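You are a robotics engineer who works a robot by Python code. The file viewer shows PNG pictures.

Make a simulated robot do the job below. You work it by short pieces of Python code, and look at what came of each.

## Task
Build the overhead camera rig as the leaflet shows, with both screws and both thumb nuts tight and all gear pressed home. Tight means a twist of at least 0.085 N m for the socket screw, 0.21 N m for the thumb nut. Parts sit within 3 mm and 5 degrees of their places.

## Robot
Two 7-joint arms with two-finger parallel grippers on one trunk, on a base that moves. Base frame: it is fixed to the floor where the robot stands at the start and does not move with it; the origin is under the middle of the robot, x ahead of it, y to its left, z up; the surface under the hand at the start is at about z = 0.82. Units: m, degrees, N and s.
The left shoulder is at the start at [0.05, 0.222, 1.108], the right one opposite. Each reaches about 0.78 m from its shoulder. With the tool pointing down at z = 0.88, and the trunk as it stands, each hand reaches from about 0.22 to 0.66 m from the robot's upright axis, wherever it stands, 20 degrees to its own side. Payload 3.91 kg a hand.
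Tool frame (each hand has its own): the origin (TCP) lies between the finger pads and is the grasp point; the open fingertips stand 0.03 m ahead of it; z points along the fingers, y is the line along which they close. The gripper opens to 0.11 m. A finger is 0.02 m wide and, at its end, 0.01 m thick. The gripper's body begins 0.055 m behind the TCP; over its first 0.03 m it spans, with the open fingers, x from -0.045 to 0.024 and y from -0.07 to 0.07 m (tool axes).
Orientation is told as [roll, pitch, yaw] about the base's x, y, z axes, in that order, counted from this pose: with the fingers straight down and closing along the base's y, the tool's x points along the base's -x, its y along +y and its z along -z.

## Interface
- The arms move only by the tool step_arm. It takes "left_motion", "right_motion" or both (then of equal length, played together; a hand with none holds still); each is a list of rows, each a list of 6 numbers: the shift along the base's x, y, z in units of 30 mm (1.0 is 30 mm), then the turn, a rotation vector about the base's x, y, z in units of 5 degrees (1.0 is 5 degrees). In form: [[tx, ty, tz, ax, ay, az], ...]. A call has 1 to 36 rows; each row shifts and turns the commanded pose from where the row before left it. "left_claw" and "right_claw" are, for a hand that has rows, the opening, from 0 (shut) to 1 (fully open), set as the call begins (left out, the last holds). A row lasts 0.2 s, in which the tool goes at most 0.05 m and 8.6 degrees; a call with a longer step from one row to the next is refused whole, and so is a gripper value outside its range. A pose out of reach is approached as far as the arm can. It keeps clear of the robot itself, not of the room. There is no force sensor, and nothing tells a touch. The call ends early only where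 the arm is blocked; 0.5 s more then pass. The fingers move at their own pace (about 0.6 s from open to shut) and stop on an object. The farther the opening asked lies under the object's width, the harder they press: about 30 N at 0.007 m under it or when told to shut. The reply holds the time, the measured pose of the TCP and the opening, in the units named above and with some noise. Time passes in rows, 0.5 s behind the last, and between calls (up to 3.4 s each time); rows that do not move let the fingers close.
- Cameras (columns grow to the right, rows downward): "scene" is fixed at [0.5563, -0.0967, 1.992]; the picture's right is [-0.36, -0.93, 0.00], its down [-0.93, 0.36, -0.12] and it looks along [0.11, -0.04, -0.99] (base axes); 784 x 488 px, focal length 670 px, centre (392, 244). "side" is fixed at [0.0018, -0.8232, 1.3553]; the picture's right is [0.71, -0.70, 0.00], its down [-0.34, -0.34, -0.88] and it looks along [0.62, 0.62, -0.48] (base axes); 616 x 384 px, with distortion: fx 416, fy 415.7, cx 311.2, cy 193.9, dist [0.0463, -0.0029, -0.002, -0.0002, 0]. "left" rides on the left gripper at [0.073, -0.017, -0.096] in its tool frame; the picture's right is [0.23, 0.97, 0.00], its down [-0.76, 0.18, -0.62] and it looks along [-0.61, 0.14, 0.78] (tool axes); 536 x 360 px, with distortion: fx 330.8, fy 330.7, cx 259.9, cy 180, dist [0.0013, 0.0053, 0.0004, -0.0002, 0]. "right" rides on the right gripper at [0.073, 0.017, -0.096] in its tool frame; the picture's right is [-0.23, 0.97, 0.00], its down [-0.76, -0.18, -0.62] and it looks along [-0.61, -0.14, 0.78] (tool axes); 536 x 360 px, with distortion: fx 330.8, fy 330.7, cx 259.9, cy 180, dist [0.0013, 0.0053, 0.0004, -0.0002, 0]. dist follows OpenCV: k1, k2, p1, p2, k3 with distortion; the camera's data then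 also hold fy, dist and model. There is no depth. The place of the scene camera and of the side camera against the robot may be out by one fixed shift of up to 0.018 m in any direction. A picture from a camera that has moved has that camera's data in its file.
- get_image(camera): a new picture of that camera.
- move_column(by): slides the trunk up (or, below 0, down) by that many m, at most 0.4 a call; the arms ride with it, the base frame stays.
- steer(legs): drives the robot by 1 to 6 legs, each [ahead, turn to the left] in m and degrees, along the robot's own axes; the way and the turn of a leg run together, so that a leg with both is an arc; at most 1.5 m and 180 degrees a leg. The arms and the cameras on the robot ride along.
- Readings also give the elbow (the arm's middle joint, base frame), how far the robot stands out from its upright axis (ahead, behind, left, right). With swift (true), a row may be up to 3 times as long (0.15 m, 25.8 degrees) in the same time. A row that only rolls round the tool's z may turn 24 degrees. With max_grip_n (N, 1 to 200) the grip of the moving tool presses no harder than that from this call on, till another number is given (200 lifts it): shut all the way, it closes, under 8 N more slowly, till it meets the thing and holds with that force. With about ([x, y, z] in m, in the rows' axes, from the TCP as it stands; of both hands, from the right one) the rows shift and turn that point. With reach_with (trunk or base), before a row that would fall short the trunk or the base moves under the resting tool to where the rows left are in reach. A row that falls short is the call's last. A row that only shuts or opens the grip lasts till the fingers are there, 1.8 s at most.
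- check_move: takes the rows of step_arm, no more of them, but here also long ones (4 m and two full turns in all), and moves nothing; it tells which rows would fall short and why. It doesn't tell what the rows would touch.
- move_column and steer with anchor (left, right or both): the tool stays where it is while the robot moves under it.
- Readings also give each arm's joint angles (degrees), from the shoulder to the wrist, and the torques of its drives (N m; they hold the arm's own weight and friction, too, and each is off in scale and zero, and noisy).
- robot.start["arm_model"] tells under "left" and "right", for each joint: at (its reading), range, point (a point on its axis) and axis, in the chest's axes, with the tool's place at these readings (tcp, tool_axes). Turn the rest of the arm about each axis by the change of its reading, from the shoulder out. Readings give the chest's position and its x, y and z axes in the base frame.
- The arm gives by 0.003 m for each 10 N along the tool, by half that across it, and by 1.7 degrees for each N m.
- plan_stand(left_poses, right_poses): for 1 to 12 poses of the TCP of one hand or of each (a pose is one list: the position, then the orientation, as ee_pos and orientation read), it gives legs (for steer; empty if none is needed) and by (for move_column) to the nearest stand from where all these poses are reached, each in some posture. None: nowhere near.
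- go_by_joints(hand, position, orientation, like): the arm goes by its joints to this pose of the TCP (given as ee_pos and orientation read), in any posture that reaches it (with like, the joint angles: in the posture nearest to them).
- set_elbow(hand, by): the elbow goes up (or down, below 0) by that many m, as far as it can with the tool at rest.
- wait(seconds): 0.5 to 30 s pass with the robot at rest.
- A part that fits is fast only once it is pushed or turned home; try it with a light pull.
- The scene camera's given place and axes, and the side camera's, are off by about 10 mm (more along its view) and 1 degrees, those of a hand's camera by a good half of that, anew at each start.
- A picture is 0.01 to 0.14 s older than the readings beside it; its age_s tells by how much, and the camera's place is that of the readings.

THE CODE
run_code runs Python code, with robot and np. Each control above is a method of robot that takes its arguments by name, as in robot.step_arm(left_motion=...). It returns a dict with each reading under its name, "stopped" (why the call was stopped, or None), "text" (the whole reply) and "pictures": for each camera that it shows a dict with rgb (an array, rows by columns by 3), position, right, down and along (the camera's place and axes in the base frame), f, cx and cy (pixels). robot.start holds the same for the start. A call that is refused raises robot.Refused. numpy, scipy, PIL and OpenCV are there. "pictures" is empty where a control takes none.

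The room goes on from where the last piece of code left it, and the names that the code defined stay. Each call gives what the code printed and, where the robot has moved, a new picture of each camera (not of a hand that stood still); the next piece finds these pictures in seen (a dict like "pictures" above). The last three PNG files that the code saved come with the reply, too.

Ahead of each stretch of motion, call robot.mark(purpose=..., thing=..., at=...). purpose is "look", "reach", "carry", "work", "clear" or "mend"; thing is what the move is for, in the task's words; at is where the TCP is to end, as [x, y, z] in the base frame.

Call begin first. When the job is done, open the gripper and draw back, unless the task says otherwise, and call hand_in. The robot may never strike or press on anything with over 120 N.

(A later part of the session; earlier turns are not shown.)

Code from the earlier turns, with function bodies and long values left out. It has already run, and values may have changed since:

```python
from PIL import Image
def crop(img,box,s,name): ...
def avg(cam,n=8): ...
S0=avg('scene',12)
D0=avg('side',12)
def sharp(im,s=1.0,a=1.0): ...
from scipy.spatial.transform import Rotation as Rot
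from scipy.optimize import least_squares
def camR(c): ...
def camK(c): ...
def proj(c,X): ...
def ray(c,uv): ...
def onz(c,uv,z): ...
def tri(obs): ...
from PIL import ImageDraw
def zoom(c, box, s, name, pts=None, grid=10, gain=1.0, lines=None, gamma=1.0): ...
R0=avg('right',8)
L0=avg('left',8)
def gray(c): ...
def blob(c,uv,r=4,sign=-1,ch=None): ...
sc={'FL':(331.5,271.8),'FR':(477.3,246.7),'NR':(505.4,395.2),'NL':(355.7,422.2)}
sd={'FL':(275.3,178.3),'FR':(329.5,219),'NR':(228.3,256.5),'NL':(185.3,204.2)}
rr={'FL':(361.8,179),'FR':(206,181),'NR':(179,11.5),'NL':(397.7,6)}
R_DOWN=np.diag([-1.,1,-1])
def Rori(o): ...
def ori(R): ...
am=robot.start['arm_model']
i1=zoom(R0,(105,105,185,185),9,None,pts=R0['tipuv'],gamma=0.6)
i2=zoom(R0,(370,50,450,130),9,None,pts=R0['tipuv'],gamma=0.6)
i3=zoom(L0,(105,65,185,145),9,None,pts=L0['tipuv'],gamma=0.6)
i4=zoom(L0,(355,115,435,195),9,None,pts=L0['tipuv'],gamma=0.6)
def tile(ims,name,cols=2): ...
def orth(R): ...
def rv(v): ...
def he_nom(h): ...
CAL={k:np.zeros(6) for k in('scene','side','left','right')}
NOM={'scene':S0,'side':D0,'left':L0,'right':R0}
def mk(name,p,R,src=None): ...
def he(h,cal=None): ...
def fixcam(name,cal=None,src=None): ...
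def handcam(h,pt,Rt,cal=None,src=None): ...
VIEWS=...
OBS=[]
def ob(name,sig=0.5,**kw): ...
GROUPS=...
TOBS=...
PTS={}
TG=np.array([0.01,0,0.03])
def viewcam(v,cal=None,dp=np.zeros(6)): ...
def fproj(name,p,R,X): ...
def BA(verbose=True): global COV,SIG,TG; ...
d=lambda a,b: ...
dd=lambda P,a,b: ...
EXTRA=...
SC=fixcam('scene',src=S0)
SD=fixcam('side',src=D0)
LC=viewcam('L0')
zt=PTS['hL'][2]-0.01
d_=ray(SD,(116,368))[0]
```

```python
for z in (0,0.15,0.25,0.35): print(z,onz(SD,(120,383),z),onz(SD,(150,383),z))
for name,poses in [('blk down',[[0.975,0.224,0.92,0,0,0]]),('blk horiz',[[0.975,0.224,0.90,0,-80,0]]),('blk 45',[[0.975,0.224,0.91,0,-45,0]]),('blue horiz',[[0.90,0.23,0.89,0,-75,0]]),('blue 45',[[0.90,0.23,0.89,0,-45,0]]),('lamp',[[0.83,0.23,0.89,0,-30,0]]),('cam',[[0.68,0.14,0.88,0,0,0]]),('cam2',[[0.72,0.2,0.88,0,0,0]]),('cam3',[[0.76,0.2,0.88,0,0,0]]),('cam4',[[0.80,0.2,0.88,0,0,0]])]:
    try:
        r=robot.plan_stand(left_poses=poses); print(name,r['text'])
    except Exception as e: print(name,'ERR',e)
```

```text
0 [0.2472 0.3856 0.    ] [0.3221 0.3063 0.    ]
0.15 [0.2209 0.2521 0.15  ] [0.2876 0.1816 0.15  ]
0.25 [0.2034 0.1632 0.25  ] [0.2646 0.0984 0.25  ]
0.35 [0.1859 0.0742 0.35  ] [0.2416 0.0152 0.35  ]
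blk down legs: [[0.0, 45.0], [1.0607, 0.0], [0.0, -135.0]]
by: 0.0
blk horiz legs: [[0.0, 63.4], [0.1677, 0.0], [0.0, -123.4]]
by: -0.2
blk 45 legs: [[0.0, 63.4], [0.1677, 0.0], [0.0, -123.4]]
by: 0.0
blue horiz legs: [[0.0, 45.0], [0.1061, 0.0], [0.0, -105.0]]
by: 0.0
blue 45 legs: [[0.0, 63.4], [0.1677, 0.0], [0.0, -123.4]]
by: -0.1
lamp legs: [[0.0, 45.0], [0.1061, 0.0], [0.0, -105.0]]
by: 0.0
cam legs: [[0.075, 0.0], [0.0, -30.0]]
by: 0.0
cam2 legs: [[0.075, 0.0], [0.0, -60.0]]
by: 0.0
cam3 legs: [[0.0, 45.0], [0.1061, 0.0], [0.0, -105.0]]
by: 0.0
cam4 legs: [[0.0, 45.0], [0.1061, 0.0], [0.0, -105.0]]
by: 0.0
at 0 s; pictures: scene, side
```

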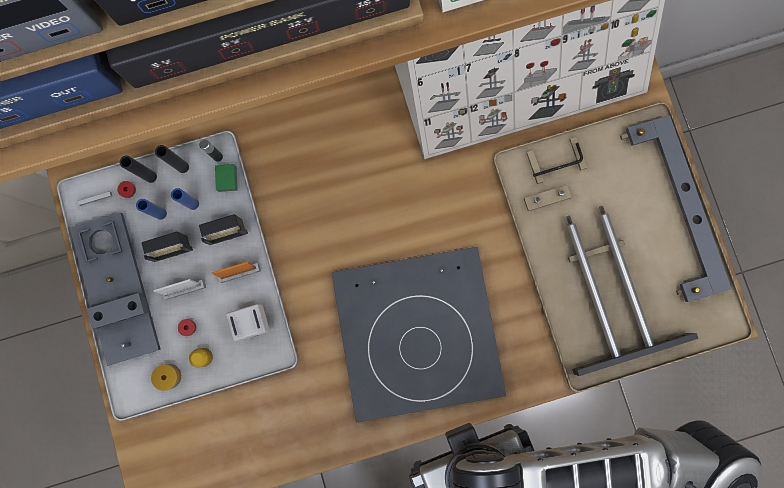

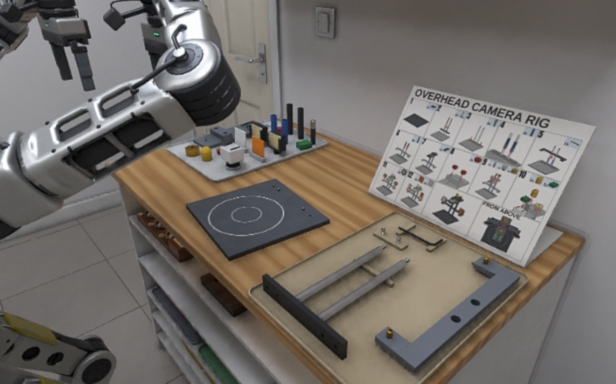

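```python
ARM={}
for h in('left','right'):
    a=am[h]; ax=np.array(a['axis'],float); ax/=np.linalg.norm(ax,axis=1,keepdims=True)
    ARM[h]=dict(at=np.array(a['at']),rng=np.array(a['range']),pt=np.array(a['point']),ax=ax,tcp=np.array(a['tcp']),R=orth(np.array(a['tool_axes']).T))
def rodr(k,t):
    K=np.array([[0,-k[2],k[1]],[k[2],0,-k[0]],[-k[1],k[0],0]]); return np.eye(3)+np.sin(t)*K+(1-np.cos(t))*K@K
def Rz(d): return rodr(np.array([0,0,1.]),np.radians(d))
def Ry(d): return rodr(np.array([0,1.,0]),np.radians(d))
def Rx(d): return rodr(np.array([1.,0,0]),np.radians(d))
def fk(h,q,stand=(0,0,0,1.1081),full=False):
    A=ARM[h]; R=Rz(stand[2]); t=np.array([stand[0],stand[1],stand[3]],float); pts=[];axs=[]
    for i in range(7):
        pts.append(R@A['pt'][i]+t); axs.append(R@A['ax'][i])
        Ri=rodr(A['ax'][i],np.radians(q[i]-A['at'][i])); t=t+R@(A['pt'][i]-Ri@A['pt'][i]); R=R@Ri
    p=R@A['tcp']+t; Rt=R@A['R']
    return (p,Rt,np.array(pts),np.array(axs)) if full else (p,Rt)
def logR(R): return Rot.from_matrix(R).as_rotvec()
def ik(h,p,R,q0,stand,n=60,center=0.02):
    A=ARM[h]; q=np.array(q0,float); lo,hi=A['rng'][:,0]+1,A['rng'][:,1]-1; mid=(lo+hi)/2
    for it in range(n):
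        pc,Rc,pts,axs=fk(h,q,stand,True); e=np.r_[p-pc,0.3*logR(R@Rc.T)]
        if np.linalg.norm(e)<2e-4 and it>3: break
        J=np.r_[np.cross(axs,pc-pts).T,0.3*axs.T]; w=np.ones(7)
        for k in range(3):
            Jw=J*w; Ji=Jw.T@np.linalg.inv(Jw@Jw.T+1e-4*np.eye(6)); z=-center*np.radians(q-mid)*(np.abs(q-mid)/((hi-lo)/2))**6*10*(it<n-10)
            dq=np.degrees(w*(Ji@e+(np.eye(7)-Ji@Jw)@z)); bad=((q+dq<lo)&(q<=lo+.01))|((q+dq>hi)&(q>=hi-.01))
            if not (bad&(w>0)).any(): break
            w[bad]=0
        m=np.abs(dq).max(); q=np.clip(q+dq*min(1,15/max(m,1e-9)),lo,hi)
    pc,Rc=fk(h,q,stand); return q,np.linalg.norm(np.r_[p-pc,0.3*logR(R@Rc.T)])
def toolR(az,tilt,cam='low'):
    # fingers point toward azimuth az, tilted from straight down by tilt; cam 'low': camera on the under/back side, 'up': on the upper/front side
    R=Rz(az)@Ry(-tilt)@R_DOWN
    return R if cam=='low' else R@Rz(180)
def interp(p0,R0,p1,R1,ds=0.035,da=7.5,nmin=1,ease=False):
    w=logR(R1@R0.T); n=max(nmin,int(np.ceil(max(np.linalg.norm(p1-p0)/ds,np.degrees(np.linalg.norm(w))/da))))
    return [(p0+(p1-p0)*s,rv(w*s)@R0) for s in np.arange(1,n+1)/n]
def path(p0,R0,wps,**kw):
    out=[]
    for w in wps:
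        k=dict(kw); k.update(w[2] if len(w)>2 else {})
        out+=interp(p0,R0,np.array(w[0],float),w[1],**k); p0,R0=out[-1]
    return out
def rows(p0,R0,poses):
    r=[]
    for p,R in poses:
        r.append(np.r_[(p-p0)/0.03,np.degrees(logR(R@R0.T))/5].tolist()); p0,R0=p,R
    return r
def follow(h,q,poses,stand):
    Q=[];E=[]
    for p,R in poses:
        q,e=ik(h,p,R,q,stand,n=30); Q.append(q);E.append(e)
    return np.array(Q),np.array(E)
CMD={'right':(np.array([0.387,-0.1142,1.1663]),R_DOWN.copy()),'left':(np.array([0.3044,0.1547,1.1603]),R_DOWN.copy())}
Q0={h:ARM[h]['at'].copy() for h in ARM}
for h in ARM: print(h,fk(h,robot.start[h+'_joint angles'])[0], np.linalg.norm(ARM[h]['pt'][3]-ARM[h]['pt'][1]),np.linalg.norm(ARM[h]['pt'][5]-ARM[h]['pt'][3]))
C=(PTS['hL']+PTS['hR'])/2; v_=PTS['hL']-PTS['hR']; v_[2]=0; v_/=np.linalg.norm(v_); u_=np.array([v_[1],-v_[0],0]); AZ=np.degrees(np.arctan2(u_[1],u_[0])); print(C,AZ)
fb=(PTS['ft1']+PTS['ft3'])/2; tp=(PTS['tip1']+PTS['tip2'])/2; dcol=tp-fb; dcol[2]=0; print('col',fb,tp,np.linalg.norm(dcol),np.degrees(np.arctan2(dcol[1],dcol[0])),np.degrees(np.arctan2(*(PTS['ft1']-PTS['ft3'])[[0,1]])))
dcol/=np.linalg.norm(dcol); azc=np.degrees(np.arctan2(dcol[1],dcol[0]))
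g=fb+dcol*0.06; g[2]=0.853
stand=(0.065,0,0,1.1081)
for sgn in(1,-1):
  for al in (0,15,25):
    Rg=toolR(azc,-al,'up'); Rp=toolR(AZ,90-al,'up')
    p0,R0_=CMD['right']; p0=p0+[0.065,0,0]
    mid=(p0+g)/2+[0,0,0.05]
    ps=path(p0,R0_,[(mid,Rz(sgn*90)@R0_),(g+[0,0,0.08],Rg),(g,Rg),(g+[0,0,0.1],Rg),(C+[-0.05,-0.05,0.15],Rp),(C+[-0.015,0,0.065],Rp)])
    Q,E=follow('right',Q0['right'],ps,stand); print(sgn,al,E.max().round(4),np.round(Q.min(0)),np.round(Q.max(0)),np.round(Q[-1]))
```

```text
left [0.3046 0.1547 1.1606] 0.2982883336639232 0.28871607159976387
right [ 0.3869 -0.1144  1.1664] 0.2982330129278112 0.28867852362099955
[ 0.6364 -0.1385  0.8269] -11.782810720517066
col [ 0.3664 -0.447   0.8556] [ 0.6285 -0.4675  0.8378] 0.2628104574859257 -4.474851856657045 4.43543534020747
1 0 0.3975 [  92.  -22. -146.   96. -158.  -17. -171.] [ 169.   53.  -61.  143.  -56.  114. -123.] [ 130.  -22. -146.  126. -123.   93. -171.]
1 15 0.3463 [  87.  -22.  -97.   92.  -71.   36. -171.] [142.  53. 146. 143. 163. 114. -50.] [ 109.  -22.  146.  100.  163.   60. -128.]
1 25 0.3454 [  83.  -22.  -97.   83.  -71.   36. -171.] [142.  53. 146. 143. 163. 114. -44.] [ 107.  -22.  146.   96.  163.   53. -125.]
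-1 0 0.032 [  76.    4. -146.   96. -163.   71. -108.] [134.  88. -79. 135. -54. 103. 147.] [ 101.    4. -146.  100. -163.   95.  147.]
-1 15 0.0002 [  87.   13. -143.   92. -163.   76. -108.] [134.  80. -90. 130. -54. 107. 141.] [ 104.   13. -143.  105. -163.   82.  141.]
-1 25 0.0002 [  90.   25. -127.   83. -161.   77. -108.] [134.  74. -94. 126. -54. 112. 122.] [  98.   25. -127.  106. -161.   77.  122.]
at 0 s; pictures: none, as the robot has not moved
```

```python
stand=(0,0,0,1.1081)
al=22
Rg=toolR(azc,-al,'up'); Rp=toolR(AZ,90-al,'up')
gc=fb+dcol*0.065; gc[2]=0.838
g=gc-Rg[:,2]*0.019
p0,R0_=CMD['right']
def turnpath(p0,R0,p1,R1,yaw,n):
    # big yaw about z (given, degrees) with the remaining small rotation blended in
    w=logR(Rz(-yaw)@R1@R0.T)
    return [(p0+(p1-p0)*s,Rz(yaw*s)@rv(w*s)@R0) for s in np.arange(1,n+1)/n]
pre=g-Rg[:,2]*0.10
ps=turnpath(p0,R0_,pre,Rg,-184,24)+path(pre,Rg,[(g,Rg)])
r=robot.check_move(right_motion=rows(p0,R0_,ps)); print(r.keys()); print(r['text'])
ps2=turnpath(p0,R0_,pre,Rg,-184,8)+[(g,Rg),(g+[0,0,0.1],Rg)]+path(g+[0,0,0.1],Rg,[(C+[-0.06,-0.05,0.16],Rp),(C+[-0.018,0,0.072],Rp)],ds=0.1,da=20)
r=robot.check_move(right_motion=rows(p0,R0_,ps2)); print(r['text'])
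Q,E=follow('right',Q0['right'],ps2,stand); print(np.round(Q),E)
```

```text
dict_keys(['stopped', 'text', 'every row is in reach', 'pictures'])
every row is in reach
every row is in reach
[[ 128.   39.  -96.   99.  -61.  102.  -95.]
 [ 130.   44. -105.  102.  -65.   99.  -78.]
 [ 130.   48. -110.  103.  -70.   99.  -60.]
 [ 127.   50. -113.  100.  -74.  100.  -43.]
 [ 122.   52. -115.   94.  -77.  102.  -28.]
 [ 117.   52. -116.   83.  -78.  104.  -15.]
 [ 110.   51. -116.   69.  -76.  105.   -5.]
 [ 102.   48. -114.   48.  -73.  107.    2.]
 [  92.   56. -111.   62.  -77.   96.    8.]
 [ 105.   58. -110.   64.  -76.  108.   10.]
 [ 107.   62. -106.   83.  -81.   94.   25.]
 [ 105.   63. -102.   97.  -93.   81.   41.]
 [ 102.   60. -100.  108. -112.   73.   60.]
 [  98.   53. -101.  113. -137.   71.   81.]
 [ 105.   39. -118.  111. -158.   74.  107.]
 [ 101.   30. -123.  102. -160.   72.  114.]
 [  97.   21. -127.   92. -161.   69.  120.]] [0.0002 0.0001 0.     0.0001 0.0001 0.0001 0.0001 0.0001 0.0001 0.0001 0.     0.     0.     0.0001 0.     0.     0.    ]
at 0 s; pictures: scene, side
```

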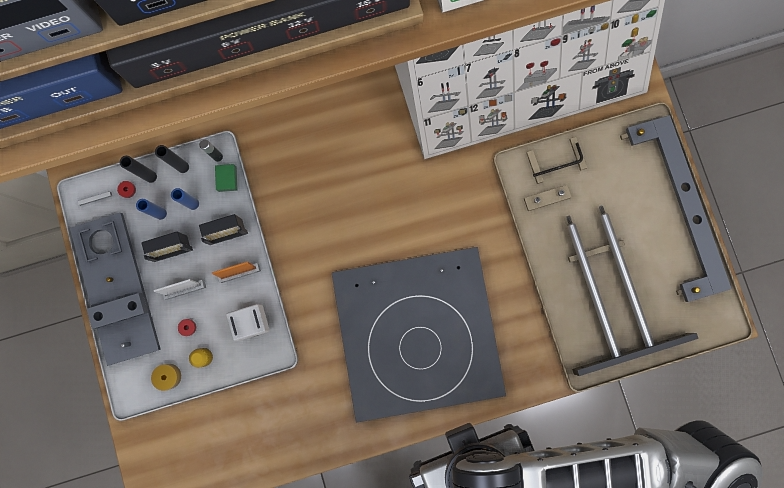

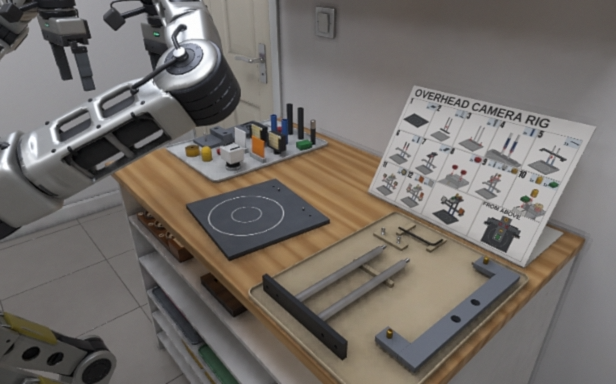

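```python
import pickle
LOG=[]; LAST=dict(robot.start); STAND=[0,0,0,1.1081]
def meas(r,h): return np.array(r[h+'_ee_pos'],float),Rori(r[h+'_orientation'])
def report(r,h):
    p,R=meas(r,h); pc,Rc=CMD[h]; q=np.array(r[h+'_joint angles']); st=list(STAND); st[3]=r['chest position'][2]
    pf,Rf=fk(h,q,st)
    print(f"t={r['t']} {h} cmd",pc,'meas-cmd',np.round((p-pc)*1000,1),np.round(np.degrees(logR(R@Rc.T)),2),'fk-cmd',np.round((pf-pc)*1000,1),np.round(np.degrees(logR(Rf@Rc.T)),2),'open',r[h+'_opening'])
    print('   q',q,'tau',r[h+'_joint torques'],'chest z',r['chest position'][2],'stopped:',r['stopped'])
def go(h,poses,claw=None,quiet=False,**kw):
    global LAST
    for i in range(0,len(poses),36):
        ps=poses[i:i+36]; a={h+'_motion':rows(*CMD[h],ps)}
        if claw is not None and i==0: a[h+'_claw']=float(claw)
        r=robot.step_arm(**a,**kw); LAST=r; CMD[h]=(np.array(ps[-1][0]),ps[-1][1])
        LOG.append((h,CMD[h],{k:v for k,v in r.items() if k!='pictures'},list(STAND)))
        if r['stopped']:
            print('STOPPED',r['text']); report(r,h); raise RuntimeError('stopped')
    if not quiet: report(r,h)
    return r
def chk(h,poses,frm=None):
    frm=CMD[h] if frm is None else frm
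    if len(poses)>36:
        k=int(np.ceil(len(poses)/36)); poses=poses[::-1][::k][::-1]
    r=robot.check_move(**{h+'_motion':rows(*frm,poses)}); 
    ok=r['text'].startswith('every row is in reach')
    if not ok: print(r['text'])
    return ok
IMG={}
def snap(name,h,n=4):
    q=avg(h,n); pe,Re=he_nom(h); Rc=camR(q)@Re.T; pc=q['position']-Rc@pe
    pm,Rm=meas(LAST,h); p,R=CMD[h]
    print(name,'cam-cmd',np.round((pc-p)*1000,1),np.round(np.degrees(logR(Rc@R.T)),2))
    IMG[name]=q; q.update(h=h,cmd=CMD[h],pm=pm,Rm=Rm,pc=pc,Rc=Rc,q=np.array(LAST[h+'_joint angles']),stand=list(STAND),open=LAST[h+'_opening'],chest=LAST['chest position'])
    return q
robot.mark(purpose='reach',thing='column',at=g.tolist())
ps=turnpath(*CMD['right'],pre,Rg,-184,24)
r=go('right',ps[:12]); print(r['text']); print(r['pictures'].keys())
q=snap('R1','right')
zoom(q,(0,0,536,260),3,'a.png',grid=20)
```

```text
t=2.9 right cmd [ 0.4313 -0.2849  1.0573] meas-cmd [-0.  -0.9 -0.1] [-0.   -0.02 -0.16] fk-cmd [-0.1 -0.2 -0.6] [-0.03 -0.15 -0.13] open 0.11
   q [ 123.2   51.4 -107.9  100.   -76.2  103.2  -42.5] tau [10.03, -2.09, 6.46, -2.17, 0.05, 0.06, 0.01] chest z 1.1059 stopped: None
t: 2.9
left_ee_pos: [0.3045, 0.1559, 1.16]
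left_orientation: [0.0, 0.1, 0.0]
left_opening: 0.11
left_joint angles: [116.4, 41.8, -69.1, 112.5, 126.2, -115.1, 82.9]
left_joint torques: [8.74, -1.65, 4.56, -3.74, -0.08, 0.01, -0.03]
left_elbow: [0.2562, 0.409, 1.2181]
right_ee_pos: [0.4313, -0.2858, 1.0572]
right_orientation: [0.0, -11.0, -92.4]
right_opening: 0.11
right_joint angles: [123.2, 51.4, -107.9, 100.0, -76.2, 103.2, -42.5]
right_joint torques: [10.03, -2.09, 6.46, -2.17, 0.05, 0.06, 0.01]
right_elbow: [0.2221, -0.4436, 1.2115]
right joints allow a turn about the tool's z of: [220.0, -130.0]
trunk travel left (down, up): [-0.35, 0.132]
robot x, y, heading: [0.0015, 0.0024, 0.2]
stands out: [0.502, 0.293, 0.474, 0.512]
chest position: [0.0012, 0.0005, 1.1059]
chest axes: [[1.0, 0.0, 0.0001], [0.0, 1.0, 0.0], [-0.0001, 0.0, 1.0]]
dict_keys([])
R1 cam-cmd [ 0.  -0.1 -1.2] [ 0.04 -0.1  -0.22]
at 3 s; pictures: scene, right, side, a.png
```

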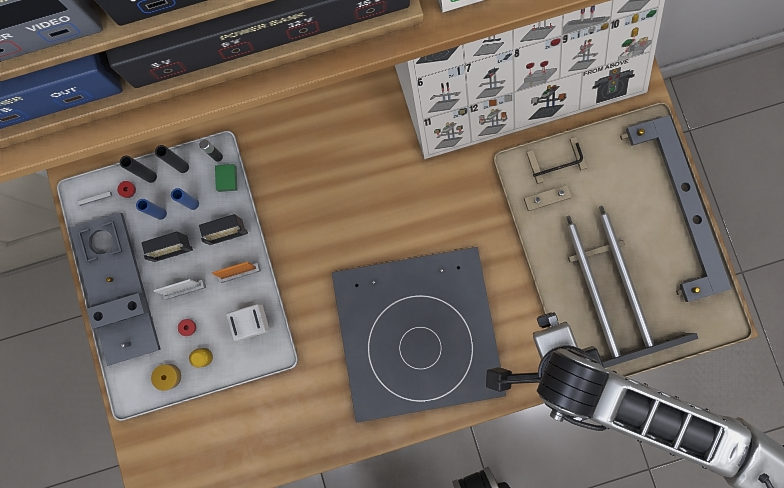

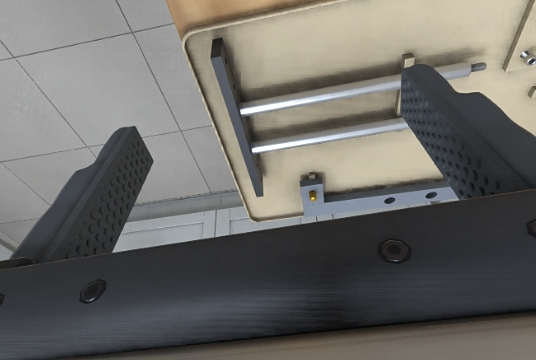

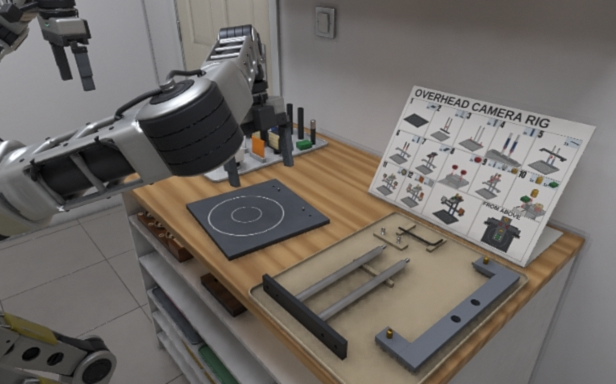

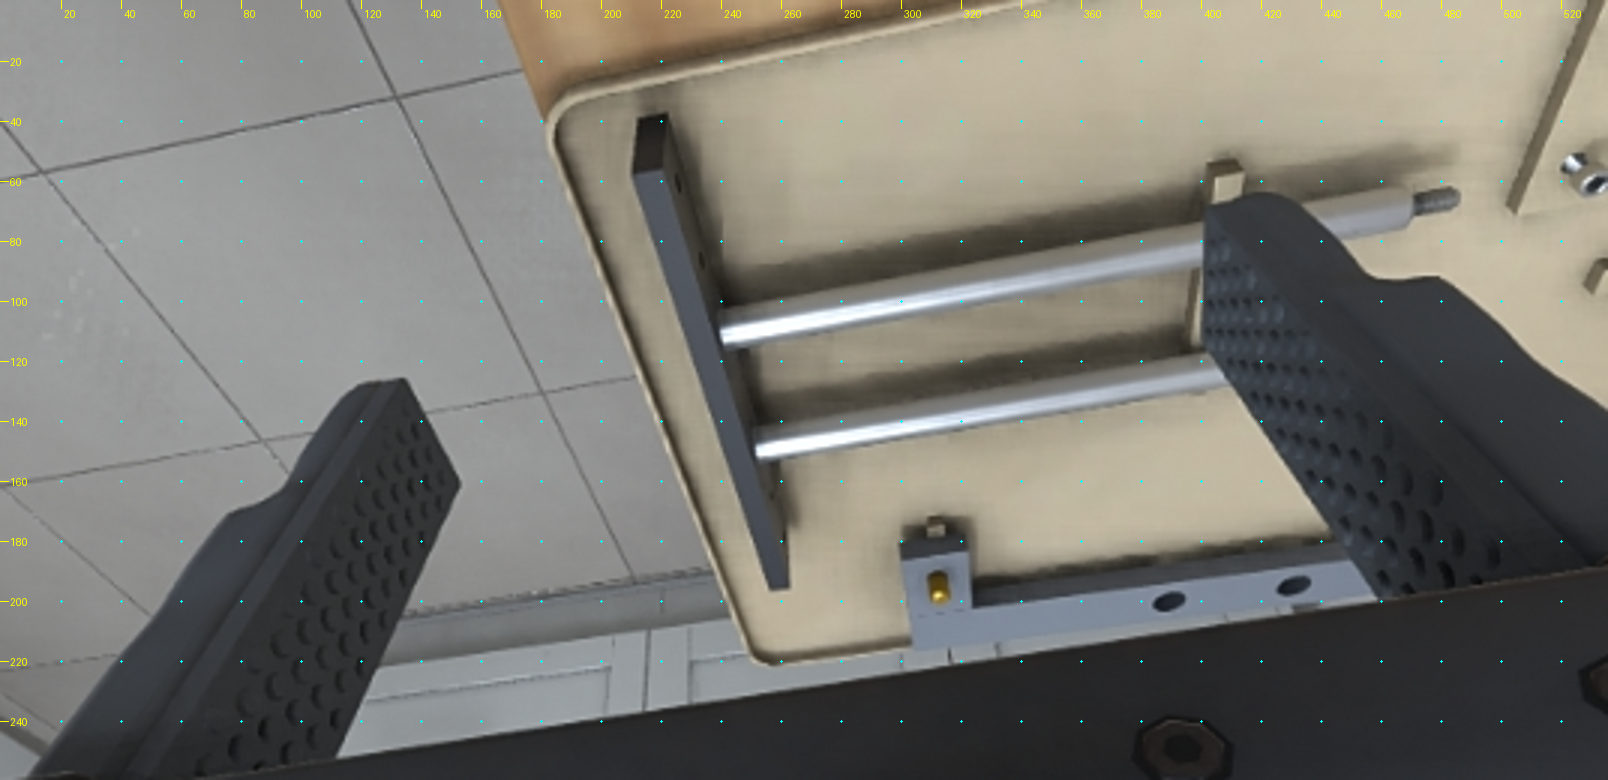

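```python
def fused(q):
    st=list(q['stand']); st[3]=q['chest'][2]; pf,Rf=fk(q['h'],q['q'],st); p,R=q['cmd']
    dp=np.mean([np.zeros(3),q['pm']-p,q['pc']-p],0)*0.75+0.25*(pf-p)
    dr=np.mean([logR(q['Rm']@R.T),logR(q['Rc']@R.T),logR(Rf@R.T)],0)
    return p+dp,rv(dr)@R
def addview(name,sp=0.0004,sr=0.0012):
    q=IMG[name]; p,R=fused(q); VIEWS[name]=dict(cam=q['h'],p=p,R=R,sp=sp,sr=sr); return vc(name)
def vc(name):
    c=viewcam(name,dp=VIEWS[name].get('dp',np.zeros(6))); src=IMG[name]
    c['rgb']=src['rgb']; c['fl']=src['fl']; return c
IMG.update(R0=R0,L0=L0,S=S0,D=D0)
def patches(c,names,name,r=12,s=12,cols=5,gamma=0.8,P=None):
    P=PTS if P is None else P; ims=[]
    for n in names:
        uv=proj(c,P[n])[0]; u,v=np.round(uv).astype(int)
        im=zoom(c,(u-r,v-r,u+r,v+r),s,None,pts=[uv],grid=5,gamma=gamma); ImageDraw.Draw(im).text((5,im.height-14),f'{n} {uv[0]:.1f},{uv[1]:.1f}',fill=(255,0,0)); ims.append(im)
    tile(ims,name,cols)
c=addview('R1')
patches(c,['ft1','ft2','ft3','ft4','tip1','scr1','barh1','barh2','barNa1','barNa2','barNi','barNo'],'a.png',r=11,s=17,cols=4)
```

```text
at 3 s; pictures: a.png
```

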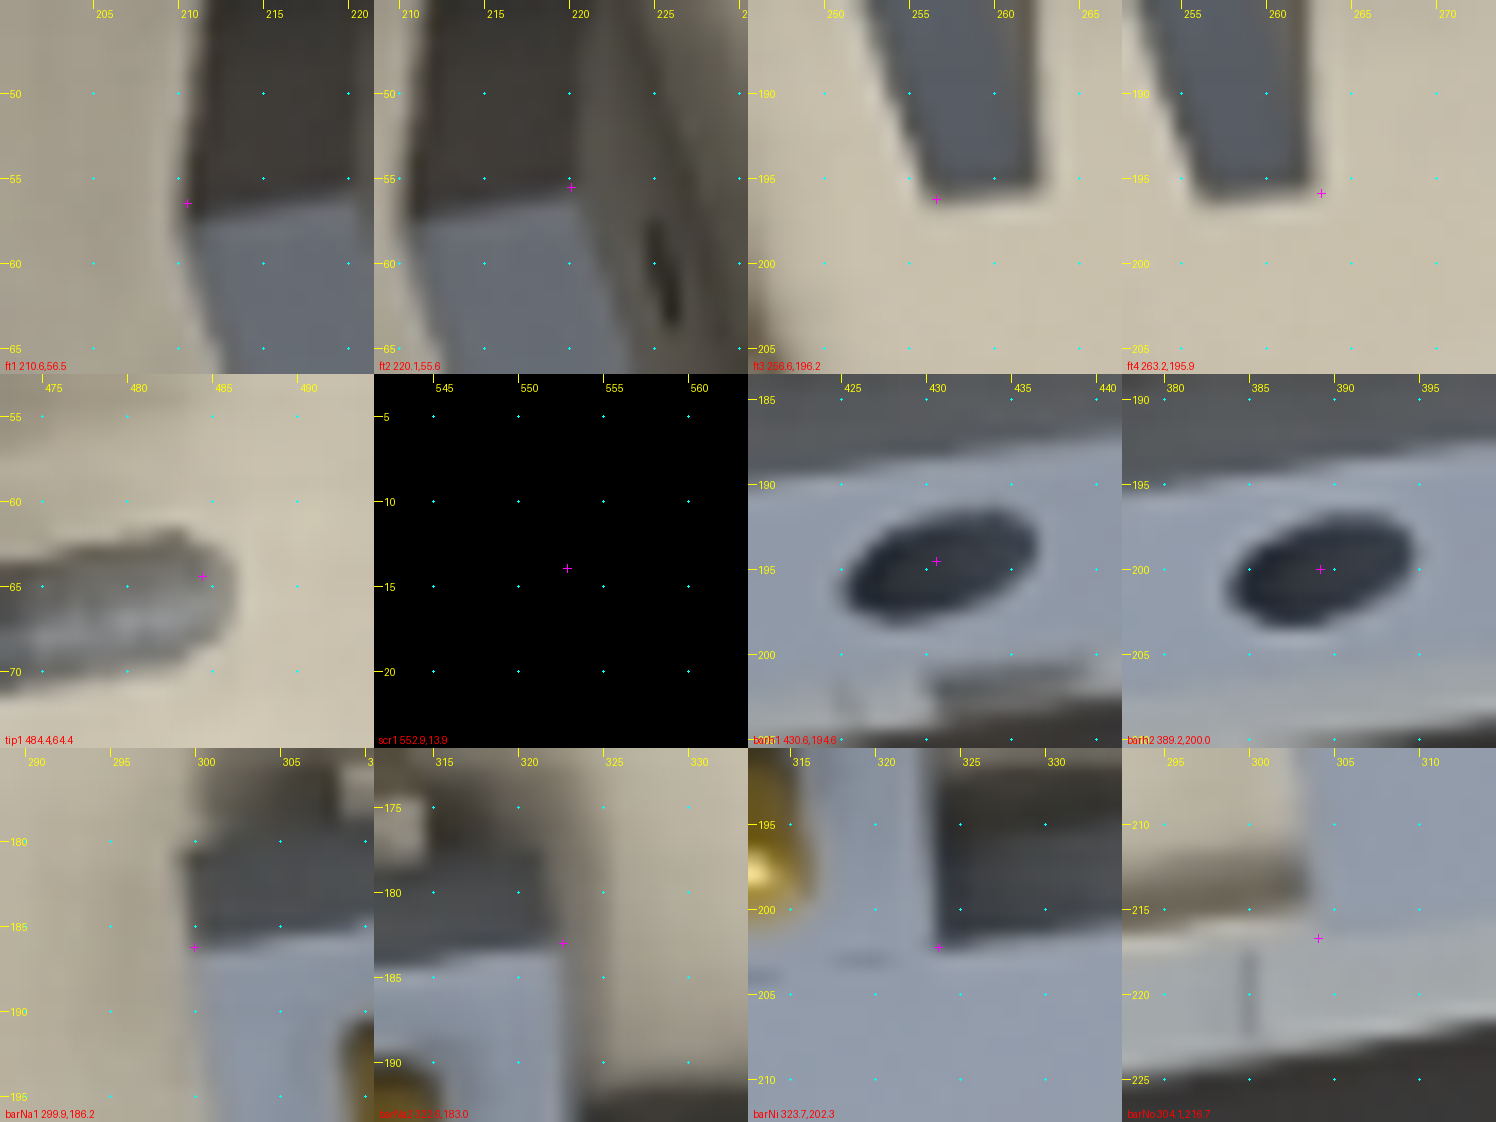

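```python
for n,uv in dict(ft1=(210.3,57.6),ft2=(220.4,56.2),ft3=(256,196.5),ft4=(262.9,195.9),barh1=(430.9,194.8),barh2=(389.2,200.1),barNa1=(299.7,186.6),barNa2=(322.6,183.3),barNi=(323.7,202.5)).items(): ob(n,0.4,R1=uv)
ob('tip1',1,R1=(485.5,65.6))
BA()
r=go('right',ps[12:])
q=snap('R2','right'); c=addview('R2')
zoom(c,(0,0,536,260),3,'a.png',grid=20,pts=proj(c,[PTS[n] for n in PTS]))
```

```text
S rms 0.15 [] 
D rms 0.21 [('barFo', [-0.1, -1.1])] 
R0 rms 0.45 [] (array([-0.1,  0. ,  0. ]), array([-0.  ,  0.01, -0.01]))
L0 rms 0.15 [] (array([ 0., -0.,  0.]), array([-0.  , -0.  ,  0.01]))
R1 rms 0.12 [] (array([ 0.,  0., -0.]), array([-0.,  0., -0.]))
scene [ 6.6 -1.2  5.6] [ 0.14 -0.68  0.67] +- [6.1 4.2 2.2] [0.28 0.21 0.15]
side [ 5.7 -3.   6.8] [-0.13  0.83  0.39] +- [2.3 2.2 3.1] [0.15 0.16 0.15]
left [ 0.4 -4.5 -3. ] [-0.31 -0.15 -0.08] +- [0.9 0.7 1.1] [0.22 0.19 0.16]
right [-7.9 -2.3  0.5] [ 0.22 -0.55 -0.33] +- [0.8 0.4 1. ] [0.18 0.16 0.1 ]
tipgeom [0.0096 0.0002 0.03  ]
t=5.8 right cmd [ 0.4757 -0.4555  0.9483] meas-cmd [-0.4  0.   0.1] [ 0.1   0.09 -0.16] fk-cmd [-0.1  0.4 -0.1] [ 0.18  0.06 -0.16] open 0.11
   q [ 104.2   47.1 -118.7   47.8  -69.7  105.4    1.8] tau [13.38, -1.08, 4.48, -1.36, 0.04, 0.25, 0.05] chest z 1.1076 stopped: None
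R2 cam-cmd [-0.   0.7 -1.1] [ 0.17 -0.04 -0.12]
at 6 s; pictures: scene, right, side, a.png
```

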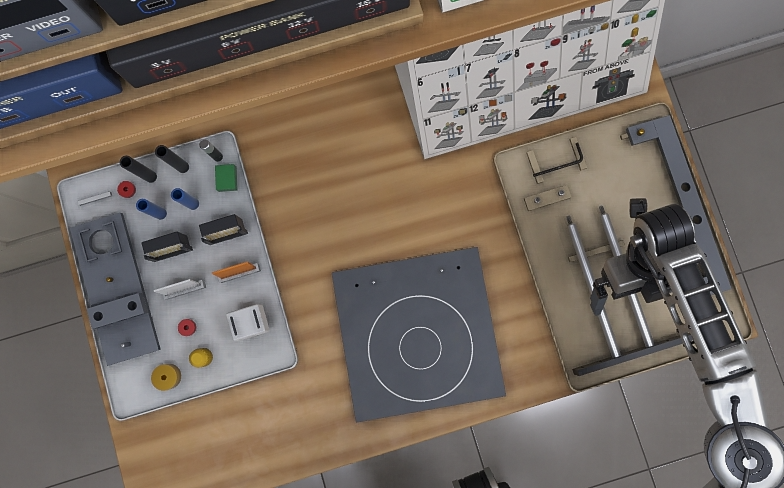

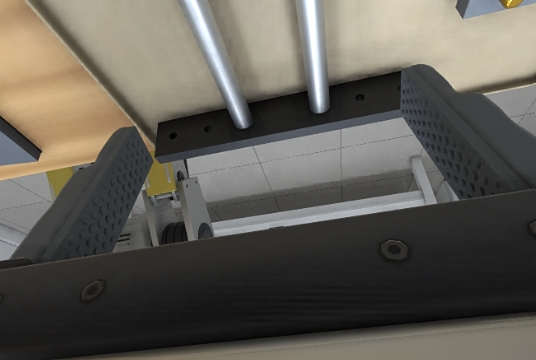

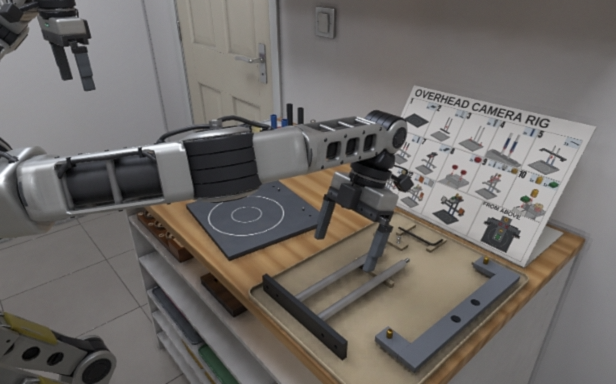

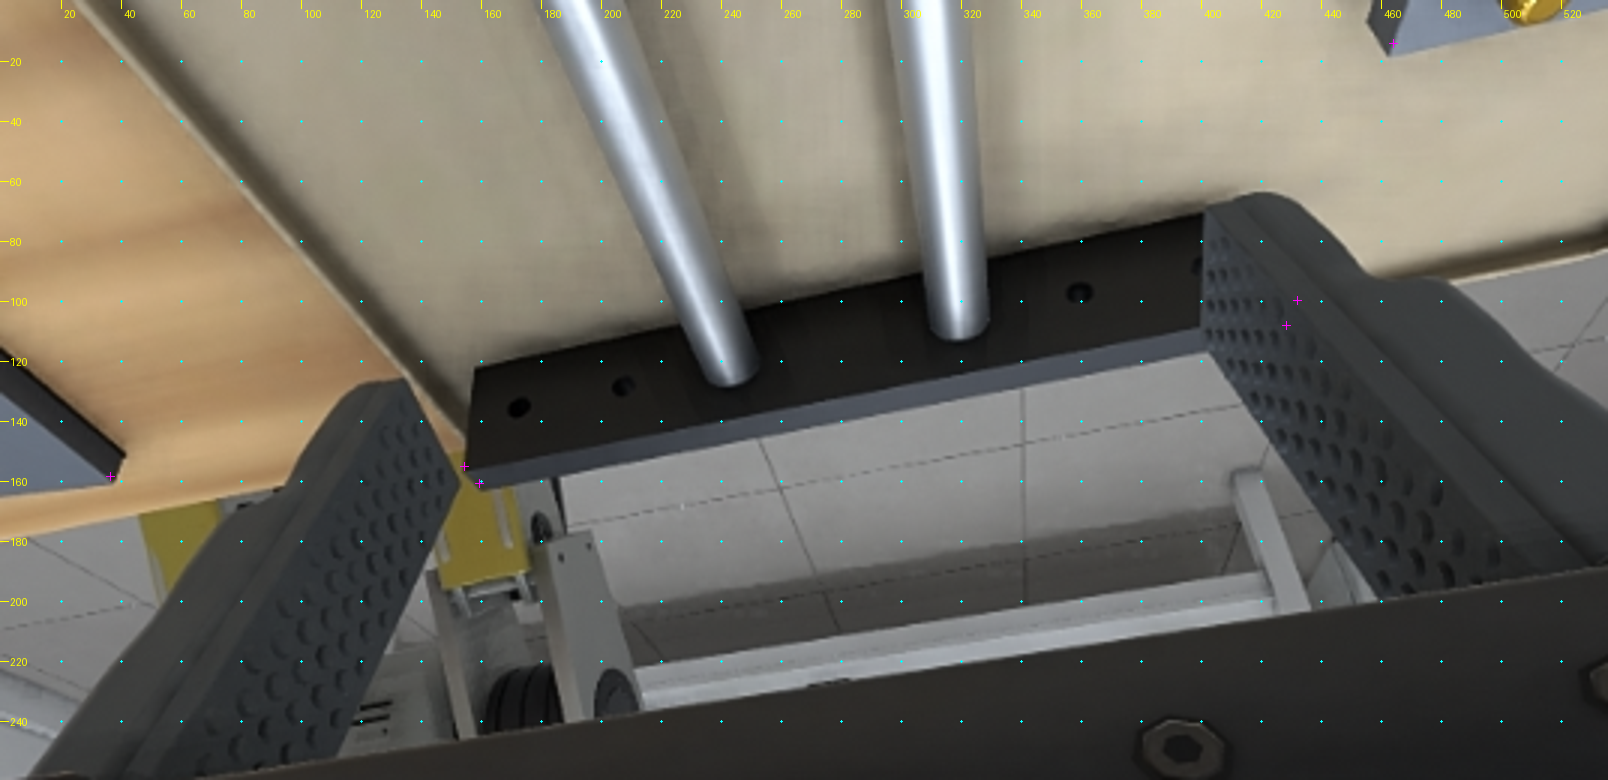

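```python
c=vc('R2')
tile([zoom(c,(145,110,225,170),9,None,gamma=0.5,grid=5),zoom(c,(330,60,410,125),9,None,gamma=0.5,grid=5),zoom(c,(10,120,70,175),10,None,grid=5),zoom(c,(440,0,520,40),9,None,grid=5)],'a.png')
c1=vc('R1'); tile([zoom(c1,(200,30,260,120),11,None,gamma=0.6,grid=5),zoom(c1,(466,20,536,110),11,None,grid=5)],'b.png')
```

```text
at 6 s; pictures: a.png, b.png
```

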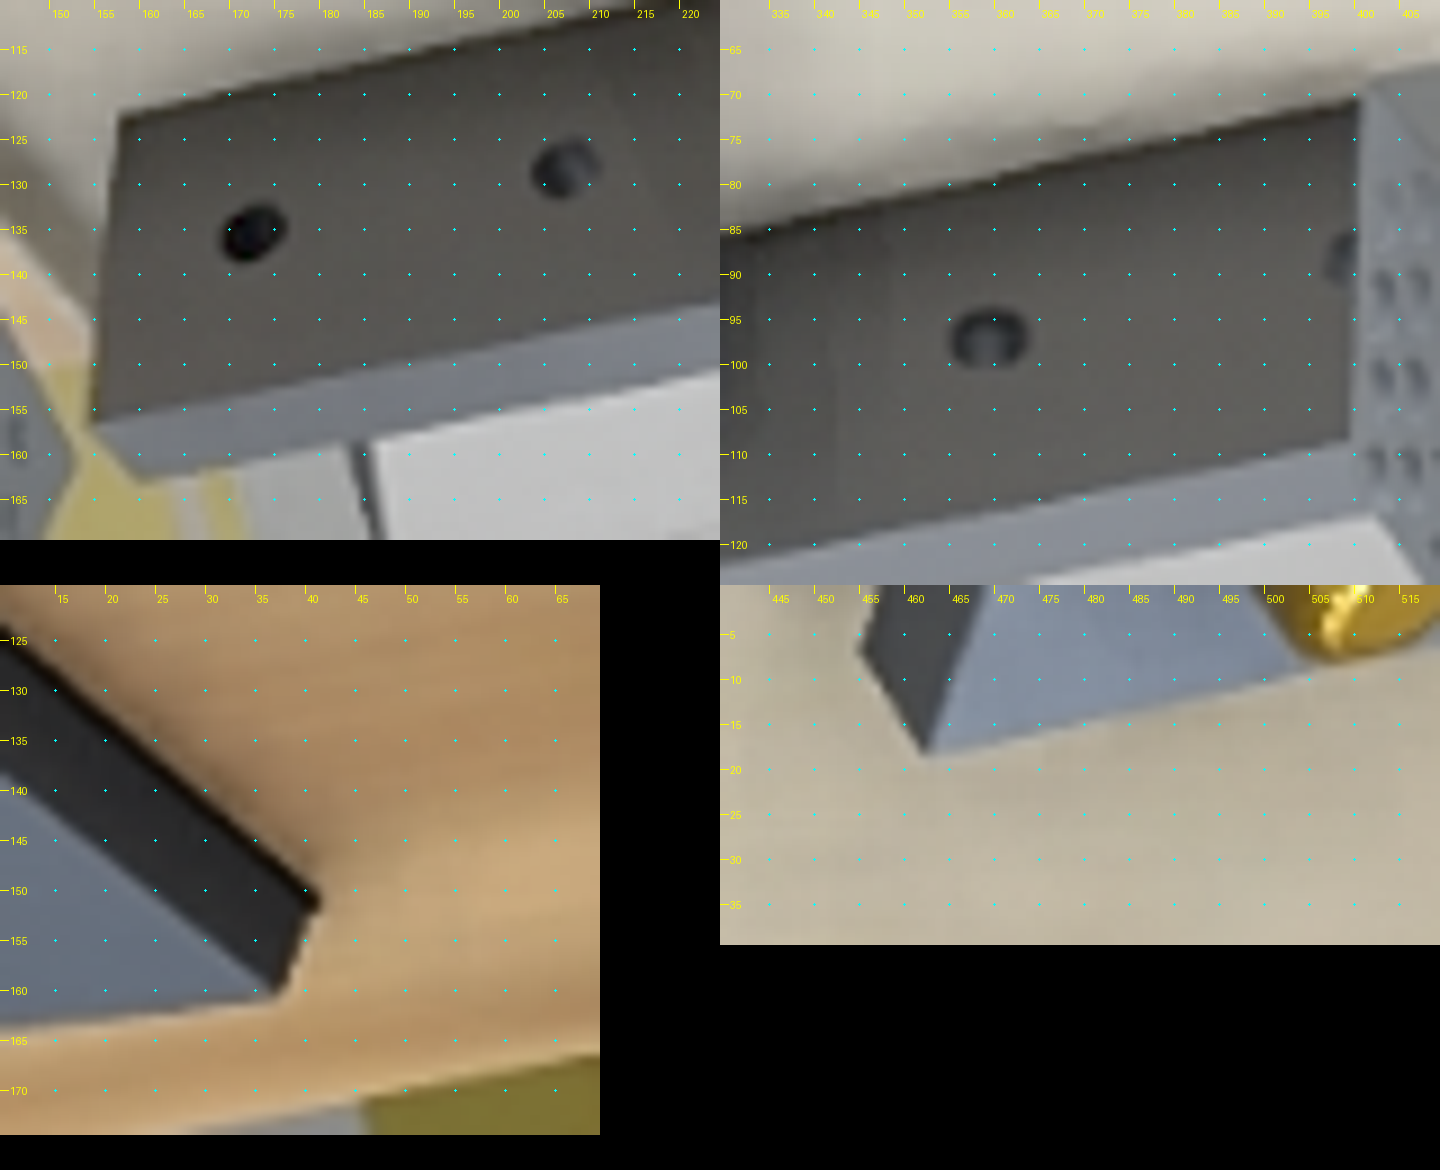

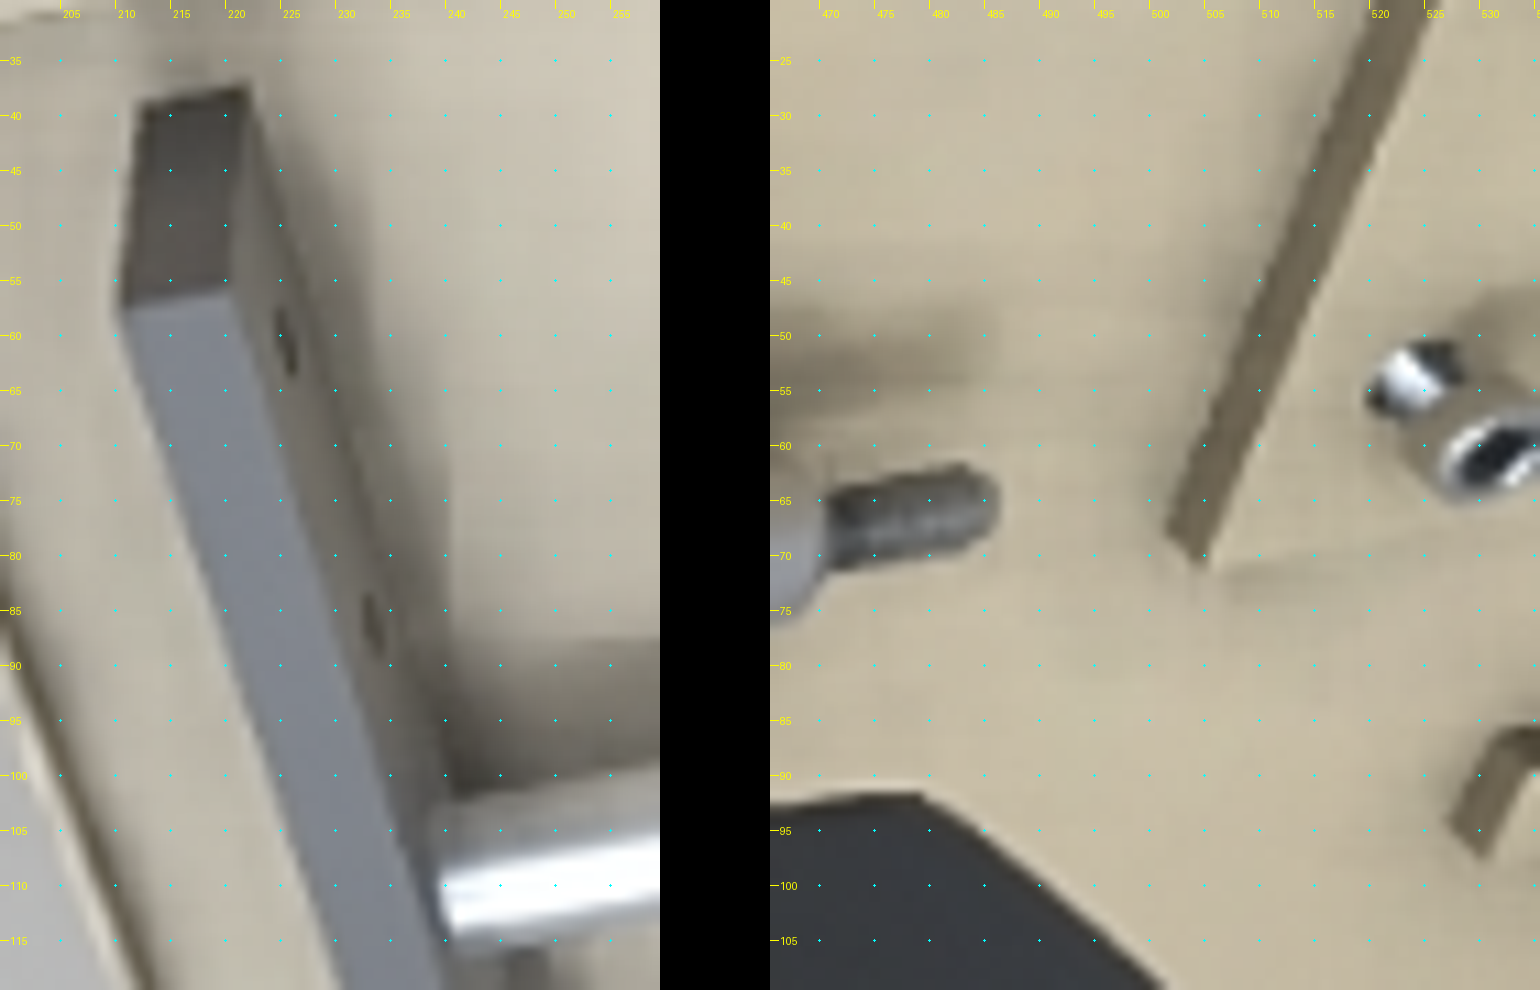

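```python
ob('ft1',0.4,R2=(159.6,163.0)); ob('ft2',0.4,R2=(154.4,156.7)); ob('NR',0.5,R2=(37.2,161)); ob('barNa1',0.5,R2=(462.3,18.6))
ob('NRb',0.5,R2=(41.7,151),D=(229.2,260.8))
ob('barNa1b',0.5,R2=(454.7,7),R1=(299.3,180.4))
ob('ft2b',0.4,R2=(157.6,122.1),R1=(222.3,37.1))
ob('fhS',0.4,R2=(172.7,135.5),R1=(225.5,60.6)); ob('fhP',0.4,R2=(207.3,128.3),R1=(233.4,86.4))
ob('scr2',0.8,R1=(531.7,60.9))
BA()
for n in ['ft1','ft2','ft3','ft4','ft2b','fhS','fhP','NR','NRb','barNa1','barNa1b','tip1','tip2','scr1','scr2','hL','hR']: print(n,PTS[n],np.round(SIG[n]*1000,1))
print(d('fhS','fhP'),d('ft2','ft2b'),d('ft1','ft2'))
```

```text
S rms 0.15 [] 
D rms 0.21 [('barFo', [-0.0, -1.1])] 
R0 rms 0.48 [] (array([-0.1,  0.1,  0.1]), array([ 0.02,  0.  , -0.  ]))
L0 rms 0.15 [] (array([ 0., -0.,  0.]), array([-0.  , -0.  ,  0.01]))
R1 rms 0.09 [] (array([-0.2, -0.1,  0.1]), array([-0.02,  0.03, -0.01]))
R2 rms 0.08 [] (array([ 0.2, -0. , -0.2]), array([-0.02, -0.02, -0.01]))
scene [ 5.2 -1.6  7.1] [ 0.19 -0.72  0.73] +- [6.  4.  1.9] [0.28 0.2  0.13]
side [ 4.7 -1.8  8.1] [-0.09  0.9   0.39] +- [2.  1.8 2.5] [0.13 0.14 0.13]
left [ 1.4 -4.7 -4. ] [-0.47 -0.16 -0.1 ] +- [0.7 0.6 0.9] [0.18 0.16 0.15]
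right [-7.  -2.  -0.6] [ 0.1  -0.59 -0.29] +- [0.5 0.3 0.8] [0.12 0.11 0.09]
tipgeom [0.0097 0.0007 0.0299]
ft1 [ 0.3738 -0.342   0.8584] [0.5 0.4 0.9]
ft2 [ 0.3831 -0.3432  0.8584] [0.5 0.4 0.9]
ft3 [ 0.3569 -0.5512  0.8582] [0.8 0.6 1.2]
ft4 [ 0.3663 -0.5523  0.8587] [0.8 0.8 1.2]
ft2b [ 0.3835 -0.343   0.8229] [0.5 0.4 1. ]
fhS [ 0.3821 -0.3578  0.8407] [0.5 0.4 0.9]
fhP [ 0.3798 -0.3875  0.8406] [0.6 0.4 0.9]
NR [ 0.3839 -0.2187  0.8297] [0.5 0.6 1. ]
NRb [ 0.3841 -0.2207  0.8194] [0.8 1.1 1.2]
barNa1 [ 0.4166 -0.5681  0.8421] [0.8 0.6 1. ]
barNa1b [ 0.4173 -0.5674  0.8315] [1.  0.8 1.3]
tip1 [ 0.6301 -0.4373  0.8415] [1.2 1.3 2. ]
tip2 [ 0.625  -0.4976  0.8406] [1.8 1.5 2.7]
scr1 [ 0.6752 -0.3983  0.8446] [1.3 1.3 2.2]
scr2 [ 0.6712 -0.4422  0.8452] [1.1 1.1 1.6]
hL [ 0.6544 -0.0507  0.8297] [0.8 0.8 1.1]
hR [ 0.6174 -0.227   0.8297] [0.6 0.7 1. ]
0.029788046060431936 0.035508242350251885 0.009330760257461627
at 6 s; pictures: none, as the robot has not moved
```

```python
def hold(h,n=1): return [CMD[h]]*n
azc=-4.6; dcol=Rz(azc)@[1,0,0]; fb=(PTS['ft1']+PTS['ft3'])/2; fb[2]=0.8407
Rg=toolR(azc,-al,'up'); gc=fb+dcol*0.066; g=gc-Rg[:,2]*0.019
robot.mark(purpose='reach',thing='column',at=g.tolist())
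r=go('right',path(*CMD['right'],[(g-Rg[:,2]*0.02,Rg),(g,Rg,dict(ds=0.01))],ds=0.027),claw=0.9)
r=go('right',hold('right'),claw=0)
q=snap('R3','right'); c=addview('R3')
def colmodel():
    L=[]
    for x in(0,0.0095):
        L.append([(x,-.105,-.018),(x,.105,-.018),(x,.105,.018),(x,-.105,.018),(x,-.105,-.018)])
    for y in(-.03,.03): L.append([(0.01,y,0),(0.06,y,0),(0.12,y,0)])
    return [np.array(l) for l in L]
Rcol=Rz(azc)
zoom(c,(0,0,536,260),3,'a.png',grid=20,gamma=0.7,lines=[proj(c,fb+l@Rcol.T) for l in colmodel()[:2]])
```

```text
t=7.4 right cmd [ 0.4383 -0.4525  0.8583] meas-cmd [-0.3 -0.2 -0.4] [ 0.1   0.09 -0.04] fk-cmd [-1.1 -0.1 -0.8] [0.06 0.2  0.07] open 0.0988
   q [  96.6   55.  -119.8   62.2  -71.5   92.5    7.6] tau [11.5, -0.55, 5.66, -1.05, 0.15, 0.24, -0.06] chest z 1.1131 stopped: None
t=8.3 right cmd [ 0.4383 -0.4525  0.8583] meas-cmd [-0.3 -0.  -0.4] [0.1  0.09 0.06] fk-cmd [-1.1  0.2 -0.8] [0.16 0.2  0.04] open 0.0744
   q [  96.6   55.  -119.8   62.2  -71.4   92.5    7.6] tau [11.22, -0.12, 5.42, -1.36, 0.12, 0.3, -0.03] chest z 1.1131 stopped: None
R3 cam-cmd [-1.4 -1.2 -1. ] [ 0.09  0.04 -0.01]
at 8 s; pictures: scene, right, side, a.png
```

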